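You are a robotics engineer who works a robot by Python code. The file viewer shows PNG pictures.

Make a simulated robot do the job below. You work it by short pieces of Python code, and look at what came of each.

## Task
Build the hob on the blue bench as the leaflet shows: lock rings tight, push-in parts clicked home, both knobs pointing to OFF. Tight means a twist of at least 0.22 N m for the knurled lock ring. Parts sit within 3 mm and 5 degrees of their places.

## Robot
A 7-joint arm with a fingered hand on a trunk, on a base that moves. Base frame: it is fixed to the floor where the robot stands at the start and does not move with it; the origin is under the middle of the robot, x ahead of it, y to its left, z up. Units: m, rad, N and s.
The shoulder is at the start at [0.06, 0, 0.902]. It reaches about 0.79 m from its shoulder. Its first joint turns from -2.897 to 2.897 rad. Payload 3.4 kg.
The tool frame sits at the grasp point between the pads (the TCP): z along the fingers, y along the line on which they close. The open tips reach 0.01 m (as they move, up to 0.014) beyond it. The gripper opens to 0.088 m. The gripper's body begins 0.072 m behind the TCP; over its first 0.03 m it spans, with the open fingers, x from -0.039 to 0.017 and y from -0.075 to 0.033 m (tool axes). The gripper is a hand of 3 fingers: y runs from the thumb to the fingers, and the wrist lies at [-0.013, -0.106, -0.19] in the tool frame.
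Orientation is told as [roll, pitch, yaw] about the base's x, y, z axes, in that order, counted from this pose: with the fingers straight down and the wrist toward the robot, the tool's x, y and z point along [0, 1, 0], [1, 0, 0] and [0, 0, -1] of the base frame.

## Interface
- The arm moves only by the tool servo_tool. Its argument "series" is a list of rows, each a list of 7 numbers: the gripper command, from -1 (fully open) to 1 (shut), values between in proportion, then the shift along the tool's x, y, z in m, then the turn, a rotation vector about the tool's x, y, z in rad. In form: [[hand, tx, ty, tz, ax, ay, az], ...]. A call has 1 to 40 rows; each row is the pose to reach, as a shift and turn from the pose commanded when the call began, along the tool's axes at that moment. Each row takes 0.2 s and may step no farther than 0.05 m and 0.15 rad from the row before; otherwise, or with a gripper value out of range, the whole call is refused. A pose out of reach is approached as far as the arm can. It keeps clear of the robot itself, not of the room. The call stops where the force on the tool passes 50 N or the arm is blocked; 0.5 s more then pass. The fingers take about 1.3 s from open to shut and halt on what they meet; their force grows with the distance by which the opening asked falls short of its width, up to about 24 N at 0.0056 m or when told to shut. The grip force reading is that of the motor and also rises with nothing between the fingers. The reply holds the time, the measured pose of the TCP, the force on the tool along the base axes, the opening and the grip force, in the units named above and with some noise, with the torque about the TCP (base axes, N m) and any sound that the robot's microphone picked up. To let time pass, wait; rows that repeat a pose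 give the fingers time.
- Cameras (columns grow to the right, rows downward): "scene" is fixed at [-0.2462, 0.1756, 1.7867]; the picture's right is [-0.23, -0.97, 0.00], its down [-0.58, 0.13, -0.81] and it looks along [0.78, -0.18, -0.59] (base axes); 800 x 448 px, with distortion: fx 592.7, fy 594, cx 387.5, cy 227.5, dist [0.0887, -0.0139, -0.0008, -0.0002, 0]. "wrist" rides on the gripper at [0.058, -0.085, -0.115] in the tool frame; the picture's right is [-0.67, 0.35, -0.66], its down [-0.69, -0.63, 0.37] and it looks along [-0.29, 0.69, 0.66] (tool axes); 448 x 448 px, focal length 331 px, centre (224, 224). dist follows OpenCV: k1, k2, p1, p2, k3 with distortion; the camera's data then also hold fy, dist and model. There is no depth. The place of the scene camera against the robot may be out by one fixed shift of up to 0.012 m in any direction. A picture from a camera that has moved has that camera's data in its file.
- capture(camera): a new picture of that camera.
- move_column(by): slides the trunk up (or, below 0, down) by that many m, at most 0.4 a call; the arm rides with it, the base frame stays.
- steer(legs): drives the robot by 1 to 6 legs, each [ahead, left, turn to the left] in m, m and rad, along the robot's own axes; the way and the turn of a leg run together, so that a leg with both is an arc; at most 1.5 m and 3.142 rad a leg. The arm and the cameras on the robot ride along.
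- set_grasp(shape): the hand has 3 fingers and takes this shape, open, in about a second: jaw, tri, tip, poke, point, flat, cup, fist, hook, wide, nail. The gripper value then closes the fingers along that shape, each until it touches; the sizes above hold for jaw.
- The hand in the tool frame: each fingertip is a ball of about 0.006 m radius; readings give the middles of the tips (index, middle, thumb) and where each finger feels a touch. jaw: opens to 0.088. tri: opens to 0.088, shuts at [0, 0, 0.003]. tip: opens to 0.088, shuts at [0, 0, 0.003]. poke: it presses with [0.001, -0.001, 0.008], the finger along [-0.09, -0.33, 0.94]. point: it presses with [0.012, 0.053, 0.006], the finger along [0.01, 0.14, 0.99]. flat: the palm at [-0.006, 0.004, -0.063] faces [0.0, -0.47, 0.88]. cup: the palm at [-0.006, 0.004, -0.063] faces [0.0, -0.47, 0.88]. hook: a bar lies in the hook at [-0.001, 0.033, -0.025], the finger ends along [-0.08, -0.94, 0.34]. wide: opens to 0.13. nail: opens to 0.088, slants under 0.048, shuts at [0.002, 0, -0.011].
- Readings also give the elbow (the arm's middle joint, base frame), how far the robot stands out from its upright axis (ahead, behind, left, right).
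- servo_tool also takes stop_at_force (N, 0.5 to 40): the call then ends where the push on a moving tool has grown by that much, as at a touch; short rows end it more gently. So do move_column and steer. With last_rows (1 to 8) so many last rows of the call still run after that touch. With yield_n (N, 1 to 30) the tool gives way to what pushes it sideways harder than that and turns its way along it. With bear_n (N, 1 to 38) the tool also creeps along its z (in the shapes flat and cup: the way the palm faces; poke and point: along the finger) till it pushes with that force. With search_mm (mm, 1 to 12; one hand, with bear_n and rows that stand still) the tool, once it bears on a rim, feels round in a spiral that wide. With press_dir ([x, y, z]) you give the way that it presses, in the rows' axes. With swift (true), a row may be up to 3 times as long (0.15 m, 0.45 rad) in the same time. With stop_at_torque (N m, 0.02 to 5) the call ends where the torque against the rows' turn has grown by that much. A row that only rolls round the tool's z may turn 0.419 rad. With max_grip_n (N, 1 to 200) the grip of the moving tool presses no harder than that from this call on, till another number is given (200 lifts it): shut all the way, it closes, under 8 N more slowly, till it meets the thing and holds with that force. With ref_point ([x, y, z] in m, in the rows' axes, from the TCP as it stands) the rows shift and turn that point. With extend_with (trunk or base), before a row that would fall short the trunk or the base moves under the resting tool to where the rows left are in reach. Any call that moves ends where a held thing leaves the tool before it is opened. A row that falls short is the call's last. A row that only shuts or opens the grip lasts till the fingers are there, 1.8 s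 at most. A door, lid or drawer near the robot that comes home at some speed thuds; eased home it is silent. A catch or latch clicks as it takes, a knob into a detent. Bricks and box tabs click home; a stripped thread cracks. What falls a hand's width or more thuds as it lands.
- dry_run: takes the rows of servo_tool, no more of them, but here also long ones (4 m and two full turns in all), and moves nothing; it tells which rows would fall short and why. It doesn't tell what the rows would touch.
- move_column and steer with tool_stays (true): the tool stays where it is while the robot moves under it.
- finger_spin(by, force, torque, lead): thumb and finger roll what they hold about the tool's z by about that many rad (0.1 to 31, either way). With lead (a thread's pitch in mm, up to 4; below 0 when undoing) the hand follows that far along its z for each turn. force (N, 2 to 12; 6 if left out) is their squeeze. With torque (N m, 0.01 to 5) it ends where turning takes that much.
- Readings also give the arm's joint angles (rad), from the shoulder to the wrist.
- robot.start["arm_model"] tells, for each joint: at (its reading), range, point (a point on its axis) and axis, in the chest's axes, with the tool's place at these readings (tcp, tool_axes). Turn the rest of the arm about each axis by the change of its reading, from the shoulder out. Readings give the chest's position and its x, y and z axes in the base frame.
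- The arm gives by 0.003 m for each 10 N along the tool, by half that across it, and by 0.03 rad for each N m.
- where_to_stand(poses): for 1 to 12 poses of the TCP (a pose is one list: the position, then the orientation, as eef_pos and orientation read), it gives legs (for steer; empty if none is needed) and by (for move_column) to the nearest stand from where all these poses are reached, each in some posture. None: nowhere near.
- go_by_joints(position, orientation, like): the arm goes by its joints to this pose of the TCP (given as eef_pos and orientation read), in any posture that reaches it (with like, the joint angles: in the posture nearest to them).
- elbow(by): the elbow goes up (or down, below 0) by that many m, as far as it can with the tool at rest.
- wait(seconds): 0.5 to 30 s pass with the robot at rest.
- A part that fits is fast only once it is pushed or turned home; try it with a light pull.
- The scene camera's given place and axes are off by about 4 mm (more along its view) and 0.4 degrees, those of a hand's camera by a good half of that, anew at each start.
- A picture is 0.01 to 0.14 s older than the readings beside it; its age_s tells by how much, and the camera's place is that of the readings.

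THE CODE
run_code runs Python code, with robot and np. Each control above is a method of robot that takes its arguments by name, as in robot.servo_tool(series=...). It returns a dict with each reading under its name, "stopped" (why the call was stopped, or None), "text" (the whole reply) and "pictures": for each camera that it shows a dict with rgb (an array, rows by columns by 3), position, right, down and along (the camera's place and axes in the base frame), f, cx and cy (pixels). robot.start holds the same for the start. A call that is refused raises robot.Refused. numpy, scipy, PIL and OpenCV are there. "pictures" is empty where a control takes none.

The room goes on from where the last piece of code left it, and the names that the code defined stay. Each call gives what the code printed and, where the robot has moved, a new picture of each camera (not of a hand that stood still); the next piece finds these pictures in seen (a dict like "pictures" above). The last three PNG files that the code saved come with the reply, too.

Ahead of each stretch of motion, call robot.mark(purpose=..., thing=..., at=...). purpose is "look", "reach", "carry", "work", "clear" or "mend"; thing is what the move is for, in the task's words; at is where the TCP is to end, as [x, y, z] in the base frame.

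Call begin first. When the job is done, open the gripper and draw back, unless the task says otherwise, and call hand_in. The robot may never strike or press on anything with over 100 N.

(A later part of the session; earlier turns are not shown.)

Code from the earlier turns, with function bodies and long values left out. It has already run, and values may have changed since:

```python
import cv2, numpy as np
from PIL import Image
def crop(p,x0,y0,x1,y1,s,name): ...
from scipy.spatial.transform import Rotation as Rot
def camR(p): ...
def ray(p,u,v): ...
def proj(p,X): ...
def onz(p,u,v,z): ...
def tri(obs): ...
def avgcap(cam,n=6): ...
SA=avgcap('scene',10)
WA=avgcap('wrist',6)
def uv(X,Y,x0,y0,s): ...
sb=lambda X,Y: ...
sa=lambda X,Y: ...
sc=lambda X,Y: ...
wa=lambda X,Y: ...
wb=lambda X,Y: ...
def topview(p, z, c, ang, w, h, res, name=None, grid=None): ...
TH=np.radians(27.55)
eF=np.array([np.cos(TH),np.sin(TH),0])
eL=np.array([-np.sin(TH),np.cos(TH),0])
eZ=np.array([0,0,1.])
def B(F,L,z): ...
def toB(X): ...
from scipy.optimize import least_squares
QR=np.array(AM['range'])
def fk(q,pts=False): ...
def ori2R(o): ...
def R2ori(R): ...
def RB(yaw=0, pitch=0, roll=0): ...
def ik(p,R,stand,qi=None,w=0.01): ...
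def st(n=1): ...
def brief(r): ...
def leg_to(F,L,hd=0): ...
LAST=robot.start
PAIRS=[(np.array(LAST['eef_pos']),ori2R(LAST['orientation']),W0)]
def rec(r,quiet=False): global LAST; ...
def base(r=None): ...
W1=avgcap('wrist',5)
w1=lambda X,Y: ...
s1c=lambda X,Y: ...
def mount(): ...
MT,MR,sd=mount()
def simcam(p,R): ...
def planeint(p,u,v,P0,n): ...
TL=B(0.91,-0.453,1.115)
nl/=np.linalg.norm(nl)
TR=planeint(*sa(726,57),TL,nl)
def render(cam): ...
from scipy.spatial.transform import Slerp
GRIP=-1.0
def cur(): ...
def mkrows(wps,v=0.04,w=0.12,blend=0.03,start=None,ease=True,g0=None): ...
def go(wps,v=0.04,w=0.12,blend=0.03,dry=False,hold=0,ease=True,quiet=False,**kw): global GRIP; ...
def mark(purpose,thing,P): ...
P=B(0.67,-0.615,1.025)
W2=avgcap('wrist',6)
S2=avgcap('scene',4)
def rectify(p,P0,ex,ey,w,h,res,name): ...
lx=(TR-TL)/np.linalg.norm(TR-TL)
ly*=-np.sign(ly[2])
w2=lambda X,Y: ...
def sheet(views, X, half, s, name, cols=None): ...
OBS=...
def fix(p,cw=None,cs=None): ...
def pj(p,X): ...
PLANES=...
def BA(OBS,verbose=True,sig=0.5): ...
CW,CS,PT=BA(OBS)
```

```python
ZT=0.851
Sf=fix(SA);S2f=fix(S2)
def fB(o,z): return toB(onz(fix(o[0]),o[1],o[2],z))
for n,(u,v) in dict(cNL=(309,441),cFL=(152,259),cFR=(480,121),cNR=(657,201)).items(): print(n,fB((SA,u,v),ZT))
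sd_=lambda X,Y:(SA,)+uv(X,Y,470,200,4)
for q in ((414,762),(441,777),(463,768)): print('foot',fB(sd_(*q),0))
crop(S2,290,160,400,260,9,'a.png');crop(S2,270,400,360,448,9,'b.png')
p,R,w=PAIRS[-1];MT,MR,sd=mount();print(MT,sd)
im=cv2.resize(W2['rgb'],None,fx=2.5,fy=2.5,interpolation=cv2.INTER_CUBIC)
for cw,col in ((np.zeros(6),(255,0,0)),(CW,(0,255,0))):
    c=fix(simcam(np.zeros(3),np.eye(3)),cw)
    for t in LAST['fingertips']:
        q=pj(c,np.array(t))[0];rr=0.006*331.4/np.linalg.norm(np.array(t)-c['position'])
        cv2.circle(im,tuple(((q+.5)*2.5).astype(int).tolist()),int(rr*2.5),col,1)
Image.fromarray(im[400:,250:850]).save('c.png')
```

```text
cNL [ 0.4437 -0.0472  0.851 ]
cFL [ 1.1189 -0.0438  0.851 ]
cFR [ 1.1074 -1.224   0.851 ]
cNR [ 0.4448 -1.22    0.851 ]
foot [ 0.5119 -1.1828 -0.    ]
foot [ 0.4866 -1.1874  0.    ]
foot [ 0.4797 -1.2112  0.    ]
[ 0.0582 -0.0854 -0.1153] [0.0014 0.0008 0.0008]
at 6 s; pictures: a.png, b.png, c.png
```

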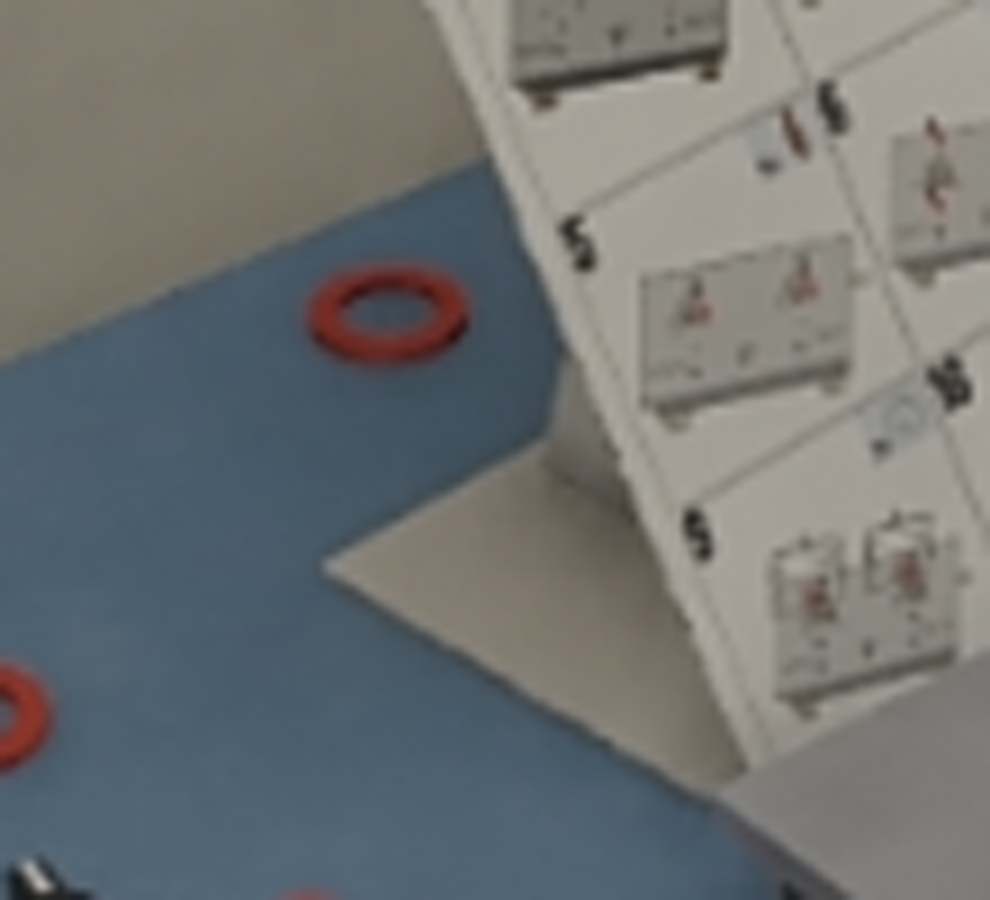

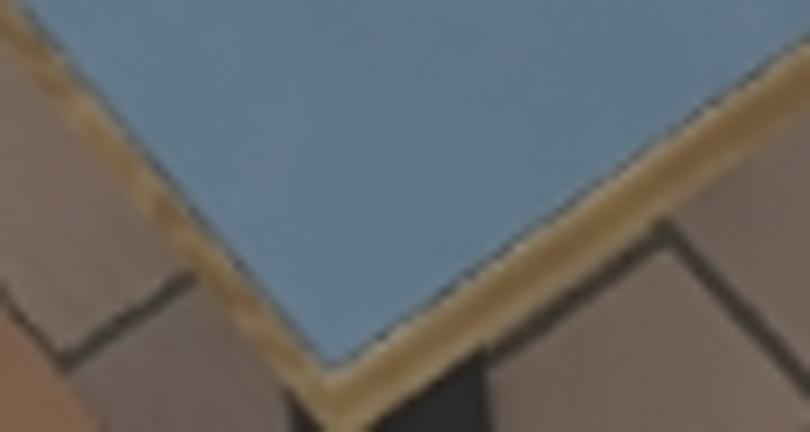

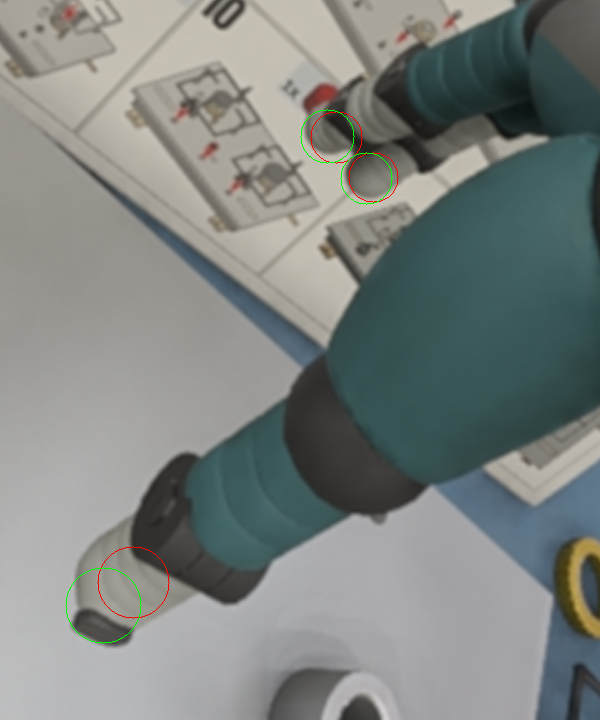

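```python
from scipy.ndimage import map_coordinates, gaussian_filter
TIPOBS=[((-0.0086,0.05,0.0031),uv(623,573,0,0,2.5),1.0),((0.0051,0.0487,0.0017),uv(583,530,0,0,2.5),1.5),((0.0004,-0.0501,0.0014),uv(370,988,0,0,2.5),3.0)]
EXTRA=[]
def BA(OBS,verbose=True,sig=0.5,show=None):
    names=list(OBS);X0=np.array([tri([(fix(p),u,v) for p,u,v in OBS[n]])[0] for n in names]);c0=simcam(np.zeros(3),np.eye(3))
    def f(x):
        cw,cs=x[:6],x[6:12];X=x[12:].reshape(-1,3);res=[cw/np.r_[[.002]*3,[.004]*3],cs/np.r_[[.008]*3,[.007]*3]];cache={}
        for i,n in enumerate(names):
            for p,u,v in OBS[n]:
                if id(p) not in cache: cache[id(p)]=fix(p,cw,cs)
                res.append((pj(cache[id(p)],X[i])[0]-[u,v])/sig)
        for pl in PLANES:
            z=X[[names.index(n) for n in pl if n in names],2];res.append((z-z.mean())/0.0003)
        c=fix(c0,cw,cs)
        for t,q,s in TIPOBS: res.append((pj(c,np.array(t))[0]-q)/s)
        for fn in EXTRA: res.append(np.atleast_1d(fn(dict(zip(names,X)))))
        return np.concatenate(res)
    s=least_squares(f,np.r_[CW,CS,X0.ravel()],loss='soft_l1',x_scale=0.001)
    cw,cs=s.x[:6],s.x[6:12];X=s.x[12:].reshape(-1,3);C=np.linalg.inv(s.jac.T@s.jac);sd=np.sqrt(np.diag(C))
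    if verbose:
        print('cw',cw,sd[:6]);print('cs',cs,sd[6:12]);print('tips',[(pj(fix(c0,cw,cs),np.array(t))[0]-q).round(1) for t,q,s_ in TIPOBS])
        for i,n in enumerate(names):
            if show is None or n in show: print(n,toB(X[i]),'sd',(sd[12+3*i:15+3*i]*1000).round(1),[tuple((pj(fix(p,cw,cs),X[i])[0]-[u,v]).round(1).tolist()) for p,u,v in OBS[n]])
    return cw,cs,dict(zip(names,X))
CW,CS,PT=BA(OBS,show=['leafbase','red1','red2','holeLb','holeRb','scrNL','leafTL','n9'])
def circ(c,r,a): return np.array(c)+r*(np.outer(np.cos(a),eF)+np.outer(np.sin(a),eL))
def edgefit(views,model,x0,free,search=(3,2,1.5,1.5),n=72,name=None,s=8,half=None,thr=4,mask=None):
    """model(x)-> list of (centre, radius, side) ; side: 'all','far','near' as seen from the camera"""
    x=np.array(x0,float);views=[fix(p) for p in views];free=list(free)
    ims=[gaussian_filter(p['rgb'].astype(float),(0.5,0.5,0)) for p in views]
    A=np.linspace(0,2*np.pi,n,endpoint=False)
    for sr in search:
        M=[]
        for k,p in enumerate(views):
            for j,(c,r,side) in enumerate(model(x)):
                P=circ(c,r,A);d=(np.array(c)-p['position'])*[1,1,0];d/=np.linalg.norm(d);t=(P-c)@d/r
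                sel=np.ones(n,bool) if side=='all' else (t>0.1 if side=='far' else t<-0.25)
                U=pj(p,P);T=pj(p,circ(c,r,A+0.01))-U;T/=np.linalg.norm(T,axis=1)[:,None];Nn=np.stack([-T[:,1],T[:,0]],1)
                ss=np.arange(-sr,sr+.01,0.1)
                for i in np.where(sel)[0]:
                    if not(2<U[i,0]<p['rgb'].shape[1]-3 and 2<U[i,1]<p['rgb'].shape[0]-3): continue
                    if mask is not None and mask(k,U[i],j): continue
                    Q=U[i]+ss[:,None]*Nn[i]
                    g=np.sqrt(sum((map_coordinates(ims[k][...,ch],(Q+.7*Nn[i])[:,::-1].T,order=1)-map_coordinates(ims[k][...,ch],(Q-.7*Nn[i])[:,::-1].T,order=1))**2 for ch in range(3)))
                    g=gaussian_filter(g,3,mode='nearest');b=np.argmax(g)
                    if 0<b<len(ss)-1 and g[b]>thr: M.append((k,j,A[i],Q[b],Nn[i]))
        def f(y):
            xx=x.copy();xx[free]=y;m=model(xx)
            return np.array([(pj(views[k],circ(m[j][0],m[j][1],[a]))[0]-q)@nn for k,j,a,q,nn in M])
        sol=least_squares(f,x[free],loss='cauchy',f_scale=0.4,x_scale=0.001);x[free]=sol.x
    if name:
        tiles=[]
        for k,p in enumerate(views):
            m=model(x);U=np.vstack([pj(p,circ(c,r,A)) for c,r,_ in m]);cc=(U.min(0)+U.max(0))/2;h=int((U.max(0)-U.min(0)).max()/2+8);sc_=480/(2*h+1)
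            x0_,y0_=int(cc[0])-h,int(cc[1])-h
            im=cv2.copyMakeBorder(p['rgb'],300,300,300,300,cv2.BORDER_CONSTANT)[y0_+300:y0_+301+2*h,x0_+300:x0_+301+2*h]
            t=cv2.resize(im,(480,480),interpolation=cv2.INTER_CUBIC)
            for kk,j,a,q,nn in M:
                if kk==k:
                    u=pj(p,circ(m[j][0],m[j][1],[a]))[0];cv2.circle(t,(int((u[0]-x0_+.5)*sc_),int((u[1]-y0_+.5)*sc_)),1,(0,255,0),-1)
            tiles.append(t)
        Image.fromarray(np.hstack(tiles)).save(name)
    return x,float(np.median(np.abs(sol.fun))),len(M)
def ringm(x):  # F,L,ztop,Ro,Ri,h
    t=B(x[0],x[1],x[2]);b=B(x[0],x[1],x[2]-x[5])
    return [(t,x[3],'far'),(b,x[3],'near'),(t,x[4],'near'),(b,x[4],'far')]
c=toB(PT['red1'])
print(edgefit([W1,WA,SA],ringm,[c[0],c[1],c[2]+.002,.025,.016,.005],range(6),name='a.png'))
c=fB(sb(336,537),c[2]+.003)
print(edgefit([WA,SA],ringm,[c[0],c[1],c[2]+.004,.025,.016,.008],[0,1,3,4,5],name='b.png'))
def bossm(x): # F,L,ztop,Ro,zbase
    return [(B(x[0],x[1],x[2]),x[3],'all'),(B(x[0],x[1],x[4]),x[3],'near')]
zh=PT['holeLb'][2];c=fB(sc(513,233),zh+.022)
print(edgefit([W1,W2,SA],bossm,[c[0],c[1],c[2],.0155,zh],range(4),name='c.png',search=(5,3,2,1.5)))
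```

```text
cw [ 0.0013  0.0009  0.0056 -0.002  -0.0039 -0.0014] [0.0005 0.0005 0.0016 0.0014 0.0016 0.0019]
cs [ 0.0055 -0.0072  0.0059 -0.0002 -0.0039  0.001 ] [0.0036 0.0043 0.0034 0.0029 0.0025 0.0025]
tips [array([-0.2, -0.3]), array([0.4, 0.3]), array([-1.2,  2.4])]
leafTL [ 0.9236 -0.4612  1.1124] sd [3.6 1.2 1.8] [(0.1, -0.4), (-0.2, -0.0)]
leafbase [ 0.9648 -0.4566  0.8504] sd [3.  1.1 2.6] [(-0.4, 0.2), (0.0, -0.0), (0.2, 0.2)]
n9 [ 0.8173 -0.4853  0.9285] sd [1.3 0.8 1.5] [(0.4, 0.2), (0.2, -0.3), (-0.1, 0.4), (0.0, -0.1)]
red1 [ 0.9695 -0.3321  0.8527] sd [2.1 1.1 2.2] [(0.0, 0.3), (0.2, -0.2), (-0.0, 0.2)]
red2 [ 1.0616 -0.5519  0.8527] sd [4.  1.5 2.2] [(-0.2, 0.2), (0.3, 0.0)]
scrNL [ 0.5095 -0.1747  0.866 ] sd [1.3 0.8 1.9] [(-0.2, 0.1), (0.1, 0.0)]
holeLb [ 0.7226 -0.5317  0.9089] sd [1.3 0.7 1.6] [(-0.1, -0.1), (0.1, -0.6), (-0.1, 0.3)]
holeRb [ 0.7222 -0.7466  0.9088] sd [2.2 1.3 1.6] [(0.3, -0.1), (-0.1, -0.1)]
(array([ 0.9691, -0.3326,  0.854 ,  0.0251,  0.0162,  0.0036]), 0.1992029643580599, 380)
(array([ 0.8094, -0.1467,  0.8597,  0.0234,  0.016 ,  0.0094]), 0.17843645999993812, 221)
(array([ 0.651 , -0.7416,  0.9324,  0.0114,  0.9089]), 0.33520886754858076, 157)
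at 6 s; pictures: a.png, b.png, c.png
```

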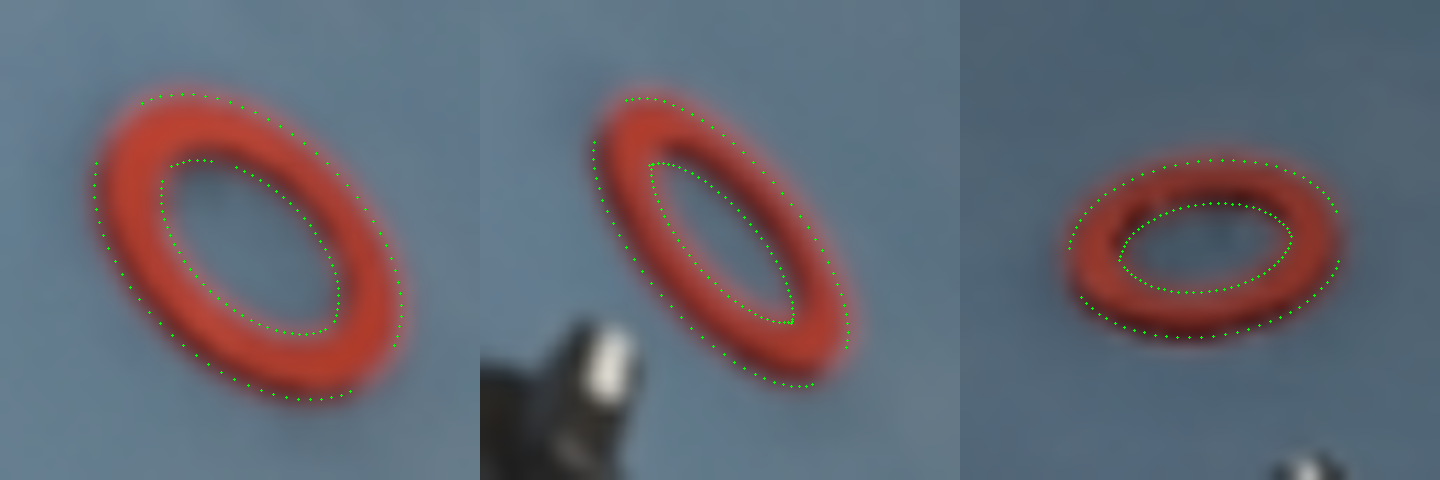

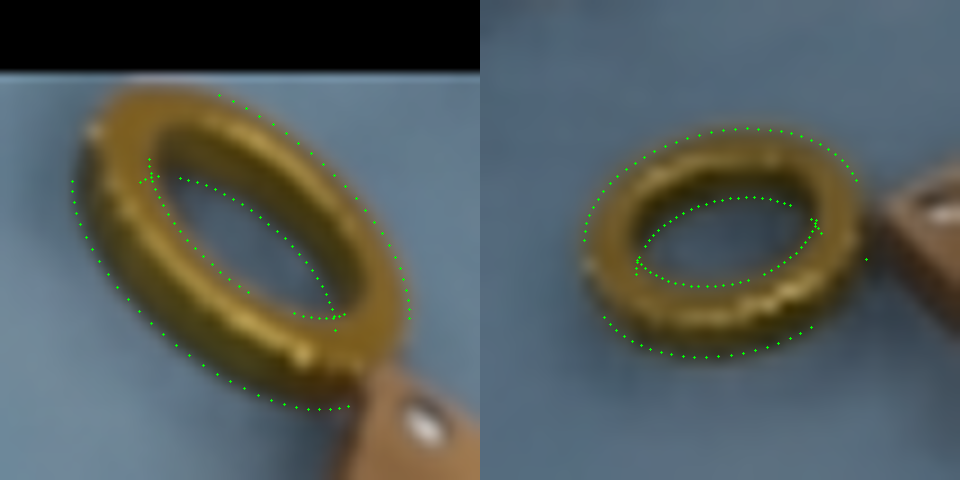

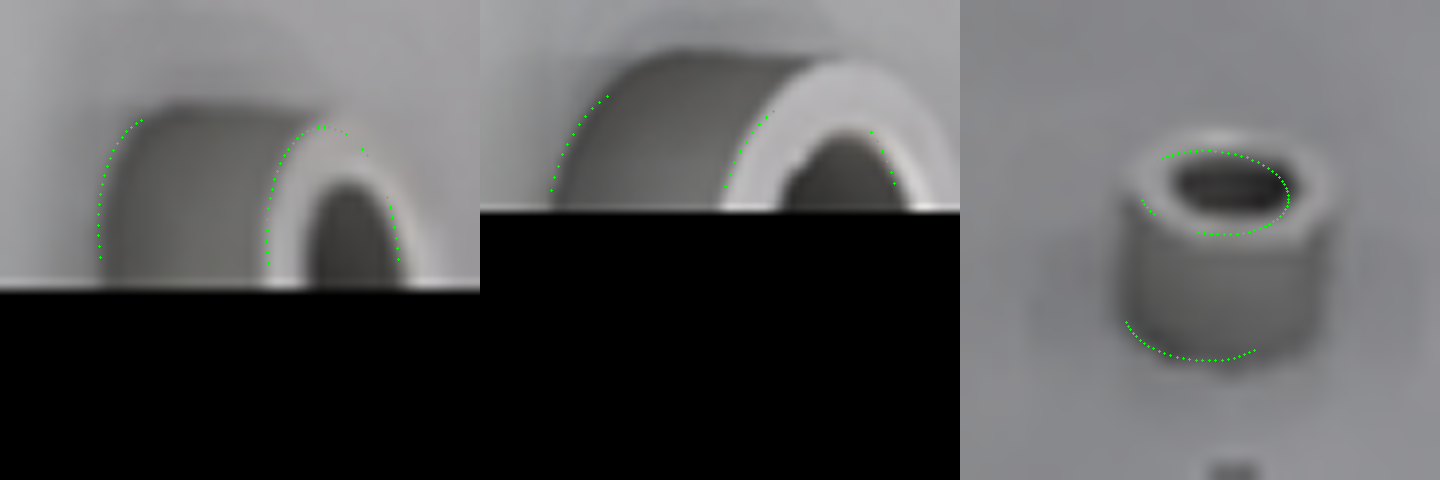

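```python
c,h=base();print(c,np.degrees(h-TH))
p=fix(S2);im=cv2.resize(S2['rgb'][320:448,420:640],None,fx=6,fy=6,interpolation=cv2.INTER_CUBIC)
im=np.clip(im*1.8,0,255).astype(np.uint8)
A=np.linspace(0,2*np.pi,90)
for z,rr,col in ((0.78,0.072,(255,0,0)),(0.76,0.072,(0,255,0))):
    for u in pj(p,circ(B(c[0]+.06,c[1],z),rr,A)): cv2.circle(im,(int((u[0]-420+.5)*6),int((u[1]-320+.5)*6)),1,col,-1)
Image.fromarray(im).save('a.png')
for z in (0.74,0.76,0.78,0.8): print(z,[toB(onz(p,u,v,z))-c for u,v in ((444,428),(530,362))])
```

```text
[ 0.148  -0.4474  0.9826] -0.2776927201006811
0.74 [array([ 0.2075,  0.141 , -0.2426]), array([ 0.203 , -0.1292, -0.2426])]
0.76 [array([ 0.1981,  0.1518, -0.2226]), array([ 0.1937, -0.1132, -0.2226])]
0.78 [array([ 0.1888,  0.1626, -0.2026]), array([ 0.1845, -0.0973, -0.2026])]
0.8 [array([ 0.1795,  0.1734, -0.1826]), array([ 0.1752, -0.0813, -0.1826])]
at 6 s; pictures: a.png
```

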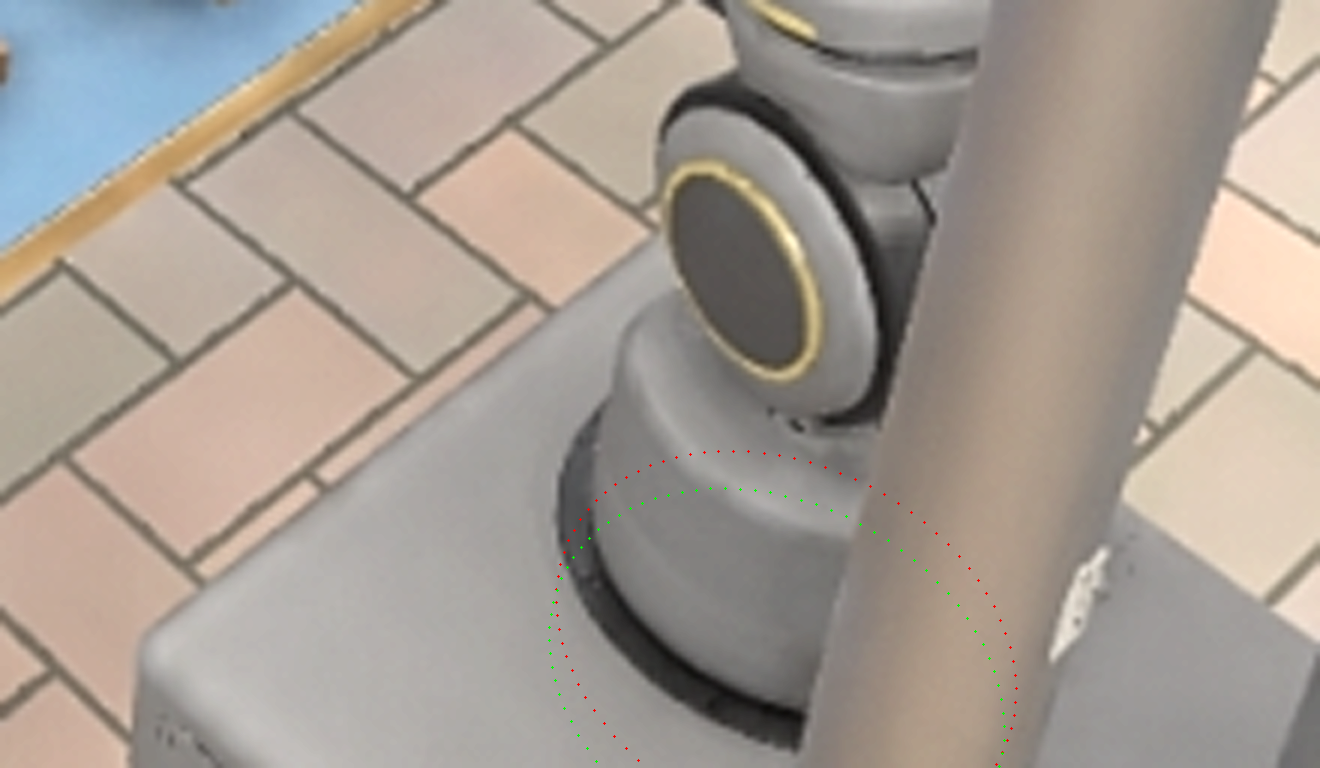

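```python
ZT=0.850
TL=PT['leafTL'];BR=PT['leafBR']
Lp=np.array([PT[k] for k in ('leafTL','leafBR','n1','n9','n5','ic2','ic3','n10')]);Lc=Lp.mean(0);nl=np.linalg.svd(Lp-Lc)[2][2];nl*=np.sign(nl[2])
lx=np.cross(eZ,nl);lx/=np.linalg.norm(lx);lx*=-np.sign(lx@eL);ly=np.cross(nl,lx);ly*=-np.sign(ly[2])
LW=(BR-TL)@lx;LH=(BR-TL)@ly;print(LW,LH,toB(nl),toB(TL+LH*ly),toB(TL+LW*lx))
print('prop',fB((S2,)+uv(545,440,290,160,9),ZT+.002),fB((S2,)+uv(560,350,290,160,9),ZT+.03))
def dleaf(X):
    X=np.atleast_2d(X)-TL;a=np.clip(X@lx,0,LW);b=np.clip(X@ly,0,LH)
    return np.linalg.norm(X-np.outer(a,lx)-np.outer(b,ly),axis=1)
def dprop(X):
    X=np.atleast_2d(X)-TL;a=X@lx;da=np.maximum(0,np.maximum(0.085-a,a-0.33));f=np.cross(eZ,lx);b=X@f;db=np.maximum(0,b-0.05);front=np.maximum(0,X@nl)
    return np.sqrt(da**2+db**2+front**2)
HANDP=[((0.005,0.049,0.002),.007),((-0.009,0.05,0.003),.0062),((0,-0.05,0.001),.007),((0.005,0.05,-0.03),.009),((-0.012,0.05,-0.03),.009),((0.005,0.035,-0.06),.012),((-0.014,0.035,-0.06),.012),((0,-0.043,-0.03),.01),((0,-0.035,-0.06),.016),
       ((-0.011,0.005,-0.088),.03),((-0.011,-0.045,-0.09),.032),((-0.013,-0.06,-0.125),.035),((-0.013,-0.085,-0.16),.036),((0.058,-0.085,-0.115),.024),((-0.013,-0.106,-0.19),.046)]
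def body(q,stand):
    F,L,hd,zc=stand;Rc=Rot.from_euler('z',TH+np.radians(hd)).as_matrix();c=B(F,L,zc)
    p,R,P=fk(q,True);p=c+Rc@p;R=Rc@R;P=c+P@Rc.T
    pts=[p+R@np.array(t) for t,r in HANDP];rad=[r for t,r in HANDP]
    for t in np.linspace(0,1,6): pts.append(P[3]+(P[5]-P[3])*t);rad.append(0.055 if t==0 else 0.04)
    for t in np.linspace(0,1,4)[:-1]: pts.append(P[1]+(P[3]-P[1])*t);rad.append(0.055)
    return np.array(pts),np.array(rad),p,R
def clear(q,stand):
    X,rad,p,R=body(q,stand);return dleaf(X)-rad,dprop(X)-rad,X[:,2]-rad-ZT
from scipy.optimize import minimize
def dragopt(stand,tipP,qi):
    def tip(q): X,rad,p,R=body(q,stand);return X[1]
    cons=[dict(type='eq',fun=lambda q:(tip(q)-tipP)*10),dict(type='ineq',fun=lambda q:(np.r_[clear(q,stand)[0]-0.02,clear(q,stand)[1]-0.02,np.delete(clear(q,stand)[2],1)-0.007]*10)),dict(type='ineq',fun=lambda q:q[3]-0.6)]
    s=minimize(lambda q:body(q,stand)[3][2,2]+0.05*q[2]**2,qi,constraints=cons,bounds=QR.tolist(),method='SLSQP')
    X,rad,p,R=body(s.x,stand);cl=clear(s.x,stand)
    print(stand,s.success,s.x.round(2),'steep',np.degrees(np.arcsin(-R[2,2])).round(1),'wrist',toB(X[14]),'cl',[c.min().round(3) for c in cl],'tipsz',(X[:3,2]-ZT).round(4),'y',toB(R[:,1]),'z',toB(R[:,2]))
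    return s.x,p,R
for L in (-0.36,-0.385,-0.41):
    for zc in (0.96,0.983,1.02):
        dragopt((0.262,L,0,zc),B(1.057,-0.548,ZT+.0062),np.array([0,1.3,0,0.6,-1.2,0.7,0.]))
print(ik(B(.969,-.333,.863),RB(0),(0.262,-0.385,0,0.983)))
```

```text
0.4104137235674417 0.2946636200320247 [-0.8568 -0.0815  0.5092] [ 0.7743 -0.4754  0.8588] [ 0.9625 -0.8697  1.1124]
prop [ 0.9727 -0.5467  0.852 ] [ 0.9753 -0.556   0.88  ]
(0.262, -0.36, 0, 0.96) False [ 0.36  1.35  1.    0.6  -2.07  0.96  0.27] steep 35.9 wrist [ 0.8859 -0.4086  0.9834] cl [np.float64(0.021), np.float64(-0.007), np.float64(0.007)] tipsz [0.0149 0.0257 0.014 ] y [ 0.9985 -0.0054  0.0551] z [ 0.0279 -0.8098 -0.5861]
(0.262, -0.36, 0, 0.983) False [ 0.16  1.34  0.53  0.6  -1.72  0.84  0.03] steep 23.9 wrist [ 0.8878 -0.3608  0.9549] cl [np.float64(0.064), np.float64(0.018), np.float64(-0.032)] tipsz [-0.0245 -0.0128  0.003 ] y [ 0.951   0.2069 -0.2298] z [ 0.0996 -0.9085 -0.4058]
(0.262, -0.36, 0, 1.02) False [ 0.13  1.25  0.18  0.6  -1.04  0.64  0.22] steep 50.7 wrist [ 0.8869 -0.4024  1.0177] cl [np.float64(0.02), np.float64(0.027), np.float64(0.007)] tipsz [0.014  0.0221 0.014 ] y [0.9974 0.0594 0.0398] z [ 0.0684 -0.6303 -0.7733]
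(0.262, -0.385, 0, 0.96) False [ 0.19  1.35  0.61  0.6  -1.79  0.86  0.03] steep 23.9 wrist [ 0.8878 -0.3865  0.9333] cl [np.float64(0.038), np.float64(-0.007), np.float64(-0.053)] tipsz [-0.0455 -0.0338 -0.0184] y [ 0.9524  0.2048 -0.2258] z [ 0.0992 -0.9087 -0.4056]
(0.262, -0.385, 0, 0.983) False [ 0.18  1.35  0.59  0.6  -1.78  0.85  0.03] steep 23.9 wrist [ 0.8878 -0.3862  0.9557] cl [np.float64(0.038), np.float64(-0.007), np.float64(-0.03)] tipsz [-0.0234 -0.0116  0.004 ] y [ 0.9518  0.2057 -0.2275] z [ 0.0994 -0.9086 -0.4057]
(0.262, -0.385, 0, 1.02) False [ 0.07  1.27  0.12  0.6  -1.1   0.68  0.31] steep 46.7 wrist [ 0.888  -0.4042  1.0097] cl [np.float64(0.02), np.float64(0.013), np.float64(0.007)] tipsz [0.0138 0.0227 0.014 ] y [0.9984 0.0406 0.0395] z [ 0.0565 -0.6835 -0.7278]
(0.262, -0.41, 0, 0.96) False [ 0.   1.3  0.   0.6 -1.2  0.7  0. ] steep 24.0 wrist [ 0.8876 -0.4104  0.929 ] cl [np.float64(0.02), np.float64(-0.007), np.float64(-0.059)] tipsz [-0.052  -0.0403 -0.0236] y [ 0.9484  0.2082 -0.2391] z [ 0.0968 -0.9083 -0.4069]
(0.262, -0.41, 0, 0.983) False [ 0.   1.3  0.   0.6 -1.2  0.7  0. ] steep 24.0 wrist [ 0.8876 -0.4104  0.952 ] cl [np.float64(0.02), np.float64(-0.007), np.float64(-0.036)] tipsz [-0.029  -0.0173 -0.0006] y [ 0.9484  0.2082 -0.2391] z [ 0.0968 -0.9083 -0.4069]
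(0.262, -0.41, 0, 1.02) False [-0.    1.3   0.    0.6  -1.18  0.71  0.35] steep 36.8 wrist [ 0.8875 -0.4104  0.9889] cl [np.float64(0.019), np.float64(-0.007), np.float64(0.002)] tipsz [0.0092 0.0198 0.014 ] y [ 0.9979  0.0648 -0.0023] z [ 0.0505 -0.7994 -0.5986]
(array([-0.0754,  0.9646, -0.004 ,  0.8781, -0.0687,  0.6549,  0.1146]), np.float64(1.4732866996817332e-05), np.float64(0.00022858701382543048))
at 6 s; pictures: none, as the robot has not moved
```

```python
for L in (-0.36,-0.385,-0.41):
    for zc in (0.96,0.983,1.02):
        dragopt((0.262,L,0,zc),B(1.057,-0.548,ZT+.0062),np.array([0,1.3,0,0.6,1.8,-0.6,-0.5]))
        dragopt((0.262,L,0,zc),B(1.057,-0.548,ZT+.0062),np.array([0,1.3,0,0.6,-1.2,0.7,2.2]))
```

```text
(0.262, -0.36, 0, 0.96) False [-0.26  1.47 -1.01  0.6   2.77 -0.47 -0.35] steep 22.5 wrist [ 0.8868 -0.369   0.9207] cl [np.float64(0.072), np.float64(0.02), np.float64(0.006)] tipsz [0.0257 0.0125 0.014 ] y [-0.0285 -0.9967  0.0756] z [ 0.9225 -0.0554 -0.3819]
(0.262, -0.36, 0, 0.96) False [ 0.27  1.42  0.92  0.6  -2.19  0.92  2.66] steep 33.5 wrist [ 0.8873 -0.3693  0.9295] cl [np.float64(0.054), np.float64(0.02), np.float64(-0.016)] tipsz [ 0.0046 -0.0074 -0.0093] y [ 0.0245 -0.9942  0.1045] z [ 0.833  -0.0375 -0.552 ]
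(0.262, -0.36, 0, 0.983) False [-0.09  1.35 -0.37  0.6   1.96 -0.56 -0.24] steep 27.8 wrist [ 0.8859 -0.3735  0.9338] cl [np.float64(0.062), np.float64(0.02), np.float64(0.007)] tipsz [0.0321 0.0196 0.014 ] y [ 0.0284 -0.9892  0.1438] z [ 0.8833 -0.0425 -0.4669]
(0.262, -0.36, 0, 0.983) False [ 0.31  1.56  1.19  0.6  -2.65  0.98  2.91] steep 22.4 wrist [ 0.8847 -0.3647  0.9198] cl [np.float64(0.057), np.float64(0.017), np.float64(0.007)] tipsz [0.0271 0.014  0.014 ] y [-0.0537 -0.9945  0.0901] z [ 0.9207 -0.0842 -0.381 ]
(0.262, -0.36, 0, 1.02) False [-0.24  1.53 -1.01  0.6   2.86 -0.38 -0.6 ] steep 32.0 wrist [ 0.8828 -0.3824  0.9456] cl [np.float64(0.054), np.float64(0.02), np.float64(0.007)] tipsz [0.0333 0.0212 0.014 ] y [ 0.0988 -0.9825  0.1578] z [ 0.8478  0.0001 -0.5303]
(0.262, -0.36, 0, 1.02) False [-0.32  1.73 -1.48  0.6   0.23  0.42  2.67] steep 23.4 wrist [ 0.8795 -0.3672  0.9213] cl [np.float64(0.073), np.float64(0.02), np.float64(0.007)] tipsz [0.0293 0.0163 0.0137] y [-0.0022 -0.9933  0.1156] z [ 0.9163 -0.0483 -0.3975]
(0.262, -0.385, 0, 0.96) False [-0.21  1.37 -0.65  0.6   2.42 -0.52 -0.36] steep 26.7 wrist [ 0.8873 -0.3791  0.9283] cl [np.float64(0.057), np.float64(0.02), np.float64(-0.001)] tipsz [0.0179 0.0051 0.0075] y [ 0.0239 -0.9976  0.0647] z [ 0.893  -0.0079 -0.4501]
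(0.262, -0.385, 0, 0.96) False [ 0.26  1.42  0.92  0.6  -2.06  0.94  2.18] steep 51.3 wrist [ 0.8873 -0.3858  0.9304] cl [np.float64(0.037), np.float64(0.016), np.float64(-0.054)] tipsz [-0.0184 -0.0269 -0.0465] y [ 0.2535 -0.9308  0.2632] z [ 0.6232 -0.051  -0.7804]
(0.262, -0.385, 0, 0.983) False [-0.14  1.35 -0.43  0.6   2.12 -0.55 -0.32] steep 28.9 wrist [ 0.8865 -0.3803  0.9393] cl [np.float64(0.053), np.float64(0.02), np.float64(0.007)] tipsz [0.028  0.0154 0.014 ] y [ 0.0491 -0.9936  0.1022] z [ 0.8753 -0.0065 -0.4836]
(0.262, -0.385, 0, 0.983) False [ 0.26  1.42  0.91  0.6  -2.06  0.93  2.19] steep 51.3 wrist [ 0.8873 -0.3858  0.9533] cl [np.float64(0.036), np.float64(0.016), np.float64(-0.031)] tipsz [ 0.0045 -0.004  -0.0236] y [ 0.2536 -0.9308  0.2632] z [ 0.623  -0.0509 -0.7806]
(0.262, -0.385, 0, 1.02) False [ 0.19  1.45  0.65  0.6   0.91 -0.85 -0.42] steep 34.0 wrist [ 0.8828 -0.3809  0.9423] cl [np.float64(0.043), np.float64(0.019), np.float64(0.007)] tipsz [0.05   0.0391 0.014 ] y [ 0.1299 -0.9347  0.3307] z [ 0.8251 -0.0831 -0.5589]
(0.262, -0.385, 0, 1.02) False [ 0.26  1.42  0.9   0.6  -2.05  0.93  2.19] steep 51.3 wrist [ 0.8873 -0.3858  0.9903] cl [np.float64(0.039), np.float64(0.016), np.float64(0.006)] tipsz [0.0413 0.0329 0.0132] y [ 0.2537 -0.9308  0.2631] z [ 0.6228 -0.0509 -0.7807]
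(0.262, -0.41, 0, 0.96) False [-0.15  1.34 -0.33  0.6   1.78 -0.63 -0.07] steep 22.0 wrist [ 0.8857 -0.3826  0.9142] cl [np.float64(0.049), np.float64(0.017), np.float64(0.007)] tipsz [0.0352 0.0223 0.014 ] y [ 0.0387 -0.9843  0.1723] z [ 0.9264 -0.0293 -0.3753]
(0.262, -0.41, 0, 0.96) False [ 0.01  1.3   0.02  0.6  -1.23  0.71  2.2 ] steep 51.7 wrist [ 0.8872 -0.4104  0.9284] cl [np.float64(0.02), np.float64(-0.007), np.float64(-0.056)] tipsz [-0.0214 -0.0298 -0.0494] y [ 0.2568 -0.9301  0.2627] z [ 0.6179 -0.051  -0.7846]
(0.262, -0.41, 0, 0.983) False [-0.11  1.32 -0.36  0.6   2.2  -0.51 -0.57] steep 35.2 wrist [ 0.8873 -0.4102  0.9521] cl [np.float64(0.023), np.float64(-0.002), np.float64(0.002)] tipsz [0.0249 0.0131 0.0093] y [ 0.1488 -0.9812  0.1226] z [ 0.8151  0.0516 -0.577 ]
(0.262, -0.41, 0, 0.983) False [-0.   1.3  0.   0.6 -1.2  0.7  2.2] steep 51.7 wrist [ 0.8872 -0.4104  0.9515] cl [np.float64(0.02), np.float64(-0.007), np.float64(-0.033)] tipsz [ 0.0016 -0.0068 -0.0264] y [ 0.2563 -0.9305  0.2615] z [ 0.6182 -0.0502 -0.7844]
(0.262, -0.41, 0, 1.02) False [-0.21  1.41 -0.63  0.6   2.33 -0.51 -0.69] steep 40.8 wrist [ 0.8849 -0.3968  0.9617] cl [np.float64(0.038), np.float64(0.008), np.float64(0.007)] tipsz [0.0488 0.0389 0.014 ] y [ 0.214  -0.9216  0.3239] z [ 0.7554 -0.0541 -0.653 ]
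(0.262, -0.41, 0, 1.02) False [ 0.04  1.3   0.13  0.6  -1.34  0.73  2.22] steep 51.5 wrist [ 0.8873 -0.4105  0.9893] cl [np.float64(0.019), np.float64(-0.007), np.float64(0.005)] tipsz [0.0399 0.0315 0.0119] y [ 0.2555 -0.9305  0.2624] z [ 0.6205 -0.0503 -0.7826]
at 6 s; pictures: none, as the robot has not moved
```

```python
def camtool():
    w=robot.capture(camera='wrist')['pictures']['wrist'];R=camR(w).T@MR.T
    U,_,Vt=np.linalg.svd(R);R=U@Vt
    return np.array(w['position'])-R@MT,R
def drive(F,L,hd=0,**kw):
    lg=leg_to(F,L,hd);r=rec(robot.steer(legs=[[float(x) for x in lg]],**kw));c,h=base();print('base',c,np.degrees(h-TH).round(2),r['stands out']);return r
mark('reach','red gasket',B(0.969,-0.333,0.862))
r=go([(B(0.76,-0.395,0.99),RB(0),-0.6)])
print(r['fingertips'])
W3=avgcap('wrist',4)
r=drive(0.26,-0.40)
W4=avgcap('wrist',4);S4=avgcap('scene',3)
crop(W3,0,0,448,448,2.5,'a.png');crop(W4,0,0,448,448,2.5,'b.png')
```

```text
t 9.4 stop None | FLz [ 0.761  -0.3953  0.9904] rpy [-0.1 -0.1  0.2] | f [ 0.1 -0.3  0.1] tq [-0.01, 0.01, 0.0] | open 0.0717 gf 18.3 | q [-0.26  0.42 -0.22  1.35  0.07  0.73  0.04]
   > joints allow a turn about the tool's z of: [1.222, -1.222]
[[0.0046, 0.0374, 0.0051], [-0.0094, 0.0378, 0.0032], [0.0009, -0.0344, 0.0042]]
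t 10.9 stop None | FLz [ 0.8714 -0.3455  0.9902] rpy [-0.1 -0.1  0.4] | f [ 0.8 -0.5 -0.2] tq [-0.03, 0.0, 0.01] | open 0.0711 gf 0.0 | q [-0.26  0.42 -0.22  1.35  0.07  0.73  0.04]
base [ 0.2594 -0.4009  0.9806] -0.05 [0.674, 0.269, 0.279, 0.275]
at 11 s; pictures: scene, wrist, a.png, b.png
```

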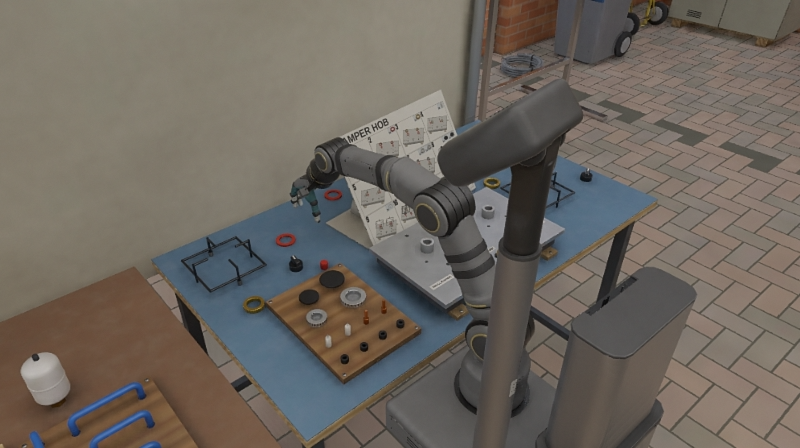

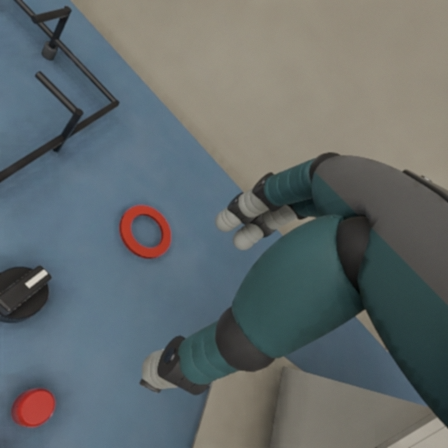

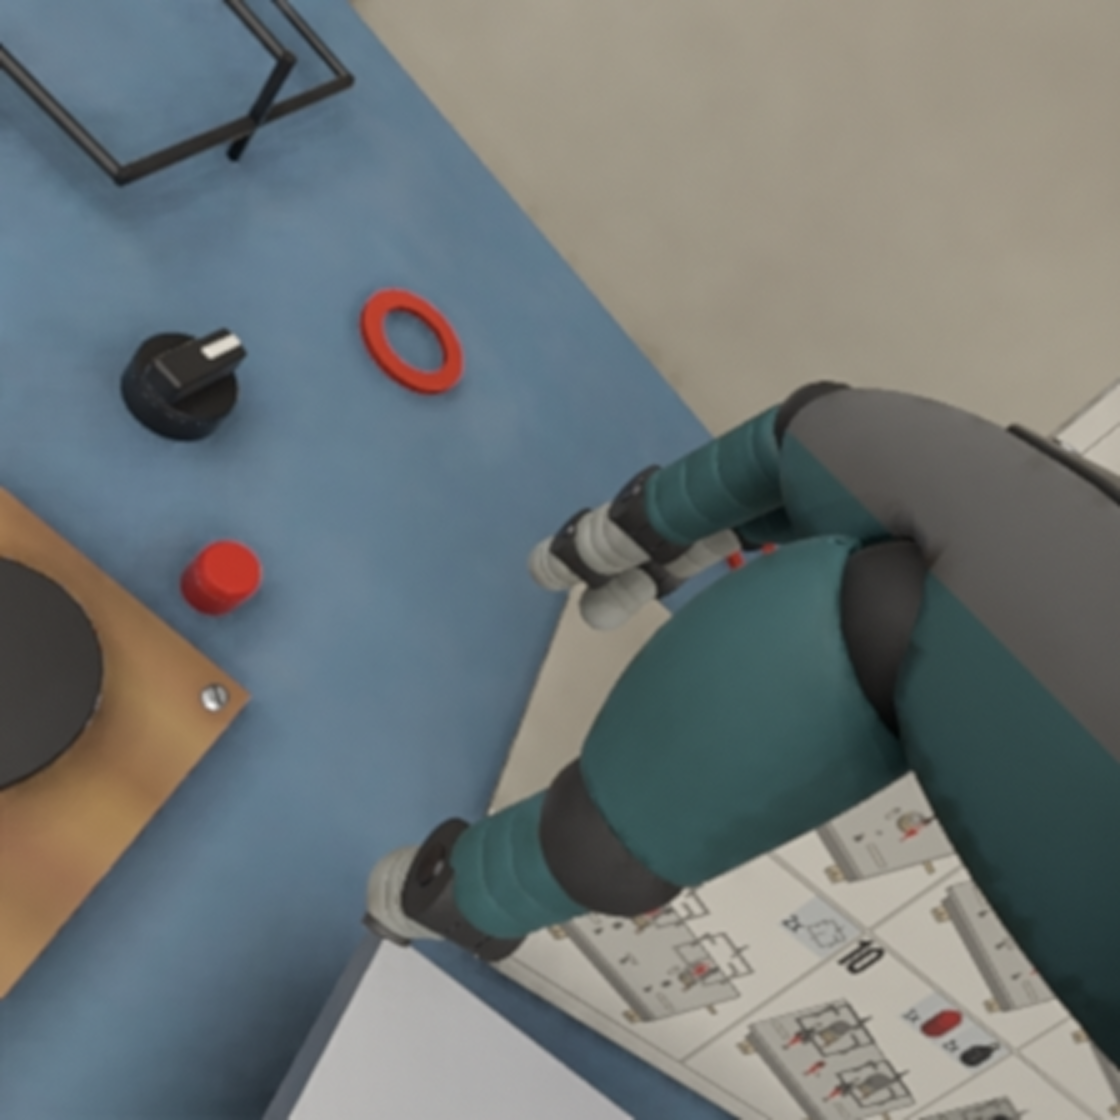

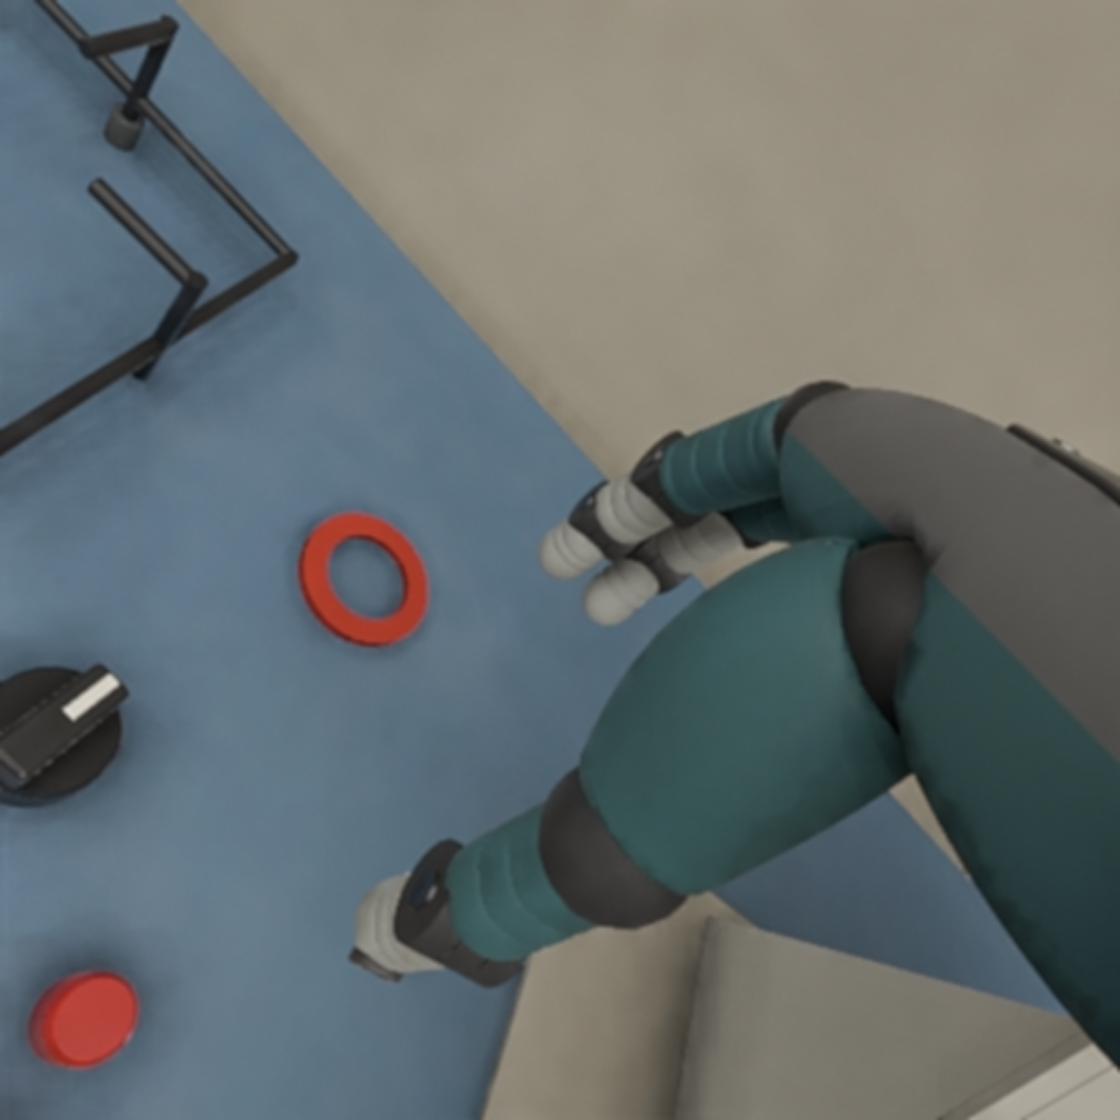

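```python
w3=lambda X,Y:(W3,)+uv(X,Y,0,0,2.5)
w4=lambda X,Y:(W4,)+uv(X,Y,0,0,2.5)
OBS['pan1b']+=[w3(348,79),w4(291,258)];OBS['pan1c']+=[w3(121,178)];OBS['scrFR']+=[w3(214,697)];OBS['btn']+=[w3(232,569),w4(91,1019)];OBS['n10']+=[w3(861,957)]
def ringcentre(p,x,z):
    xx,e,n=edgefit([p],ringm,x,[0,1]);return (p,)+tuple(pj(fix(p),B(xx[0],xx[1],z))[0])
x=[.9691,-.3326,.854,.0251,.0162,.004]
OBS['red1']=[ringcentre(p,x,.852) for p in (SA,WA,W1,W3,W4)]
OBS['red2']=[ringcentre(p,[1.0616,-.5519,.854,.0251,.0162,.004],.852) for p in (SA,WA)]
MT,MR,sd=mount();print(MT,sd)
for p,R,w in PAIRS: print(R.T@(np.array(w['position'])-p)-MT, Rot.from_matrix(R.T@camR(w).T@MR.T).as_rotvec())
CW,CS,PT=BA(OBS,show=['leafbase','red1','red2','holeLb','holeRb','scrFR','pan1b','pan1c','btn','n10'])
c=toB(PT['red1']);print(edgefit([W3,W4,W1],ringm,[c[0],c[1],c[2]+.002,.025,.016,.004],range(6),name='a.png'))
pc=onz(fix(W4),*w4(712,918)[1:],ZT+.002);print('prop corner',toB(pc))
print('prop top',toB(planeint(fix(W4),*w4(1072,1018)[1:],pc,lx)))
print(toB(camtool()[0]))
```

```text
[ 0.058  -0.0854 -0.1148] [0.0012 0.0009 0.0009]
[ 0.0009  0.0005 -0.0016] [-0.0006 -0.0005  0.0001]
[ 0.0009  0.001  -0.0001] [ 0.0005 -0.0002  0.0017]
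[-0.0022 -0.0005 -0.0004] [0.002  0.002  0.0028]
[ 0.0011 -0.001   0.0005] [-0.0005 -0.0006 -0.0017]
[-0.0001 -0.0009  0.0006] [-0.0006 -0.0008 -0.002 ]
[-0.0006  0.001   0.001 ] [-0.0008 -0.     -0.001 ]
cw [ 0.0014  0.0007  0.0043 -0.0029 -0.0037 -0.0013] [0.0005 0.0005 0.0013 0.0011 0.0011 0.0014]
cs [ 0.0048 -0.0071  0.0035  0.0001 -0.0032  0.0014] [0.0034 0.0041 0.003  0.0027 0.0023 0.0019]
tips [array([-0.3, -0.4]), array([0.4, 0.3]), array([-0.4,  0.8])]
leafbase [ 0.9645 -0.4566  0.8508] sd [2.9 1.  2.3] [(-0.3, 0.2), (0.1, -0.1), (0.2, 0.2)]
n10 [ 0.8288 -0.5874  0.9287] sd [1.3 0.6 1.2] [(0.1, -0.4), (-0.2, -0.0), (0.3, -0.2), (-0.3, 0.2)]
red1 [ 0.9713 -0.3329  0.8509] sd [1.5 0.8 1.8] [(-0.1, 0.0), (-0.4, 0.1), (0.4, -0.1), (0.1, -0.4), (-0.1, 0.4)]
red2 [ 1.0633 -0.5536  0.8509] sd [3.6 1.2 1.8] [(0.0, -0.1), (-0.1, 0.0)]
btn [ 0.818  -0.3456  0.8647] sd [1.  0.6 1.3] [(-0.2, 0.3), (0.9, 0.2), (-0.0, 0.2), (-0.8, -0.6), (0.2, 0.2)]
scrFR [ 0.7825 -0.3678  0.8657] sd [1.2 0.6 1.5] [(-0.1, 0.1), (0.8, -0.4), (-0.1, 0.0), (-0.2, 0.2)]
holeLb [ 0.7218 -0.5314  0.9097] sd [1.  0.7 1.3] [(-0.1, -0.1), (0.1, -0.7), (-0.1, 0.4)]
holeRb [ 0.7213 -0.7466  0.9097] sd [1.9 1.2 1.4] [(0.3, -0.1), (-0.1, -0.1)]
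pan1c [ 0.8962 -0.2327  0.871 ] sd [1.  1.  1.5] [(0.2, -0.2), (0.1, 1.0), (-0.5, 0.1), (0.0, -0.3)]
pan1b [ 1.0403 -0.2318  0.8709] sd [1.3 1.  1.5] [(0.1, 0.1), (-0.0, -0.1), (0.7, -0.2), (-0.3, 0.1)]
(array([ 0.9732, -0.3329,  0.8506,  0.0256,  0.0166,  0.0033]), 0.19646345654590136, 374)
prop corner [ 0.9647 -0.5404  0.852 ]
prop top [ 0.9242 -0.5442  0.9932]
[ 0.8725 -0.346   0.9893]
at 11 s; pictures: a.png
```

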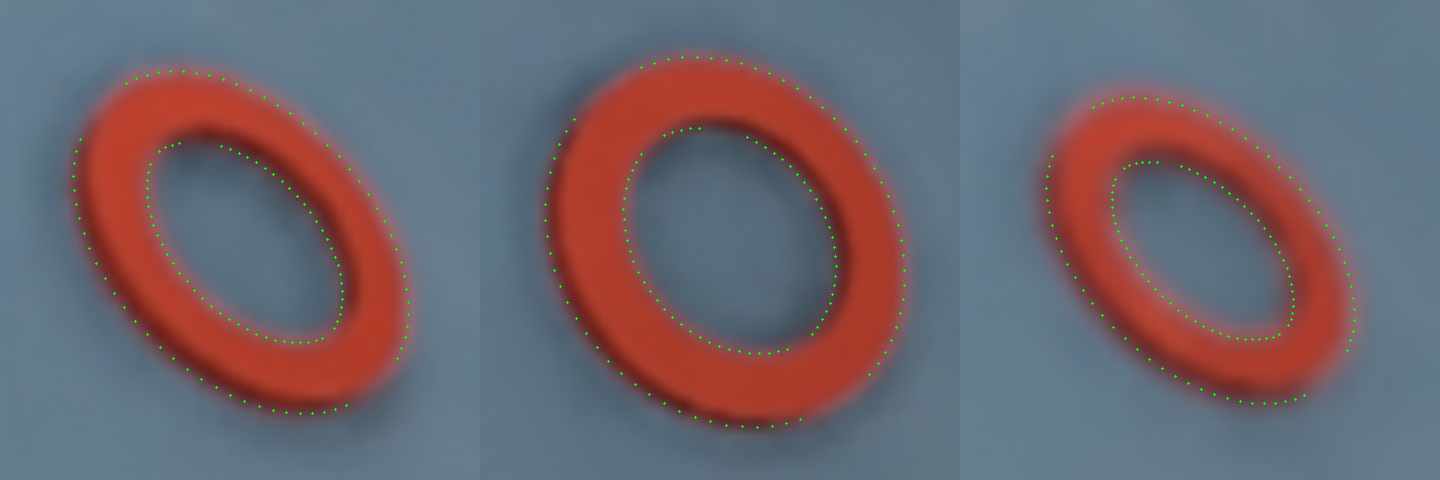

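```python
def G(w): return float(np.clip(1-2*w/0.0885,-1,1))
def cur():
    return camtool()
r=go([(B(0.955,-0.333,0.92),RB(0),G(0.064)),(B(0.972,-0.332,0.882),RB(0),G(0.064))],hold=1)
print(r['fingertips'])
W5=avgcap('wrist',4);p,R=camtool();print(toB(p))
c=toB(PT['red1']);print(edgefit([W5],ringm,[.973,-.333,.852,.0253,.0164,.0035],range(3),name='a.png',search=(8,4,2,1.5)))
print(edgefit([W5,W4,W3],ringm,[.973,-.333,.852,.0253,.0164,.0035],range(6),name='a.png',search=(8,4,2,1.5)))
```

```text
t 12.8 stop None | FLz [ 0.9714 -0.3328  0.8826] rpy [ 0.3 -0.2 -0. ] | f [-0.6 -0.9 -0.5] tq [0.01, 0.02, -0.02] | open 0.062 gf 0.0 | q [-0.18  0.99 -0.18  0.77  0.12  0.74  0.07]
   > joints allow a turn about the tool's z of: [0.524, -0.524]
[[0.0042, 0.0378, 0.0039], [-0.0086, 0.0385, 0.0024], [-0.0001, -0.0378, 0.0017]]
[ 0.9712 -0.3324  0.8826]
(array([ 0.9706, -0.3325,  0.8548,  0.0253,  0.0164,  0.0035]), 0.20765188079089444, 116)
(array([ 0.9722, -0.3333,  0.852 ,  0.0258,  0.0166,  0.0033]), 0.29685617122719127, 359)
at 13 s; pictures: scene, wrist, a.png
```

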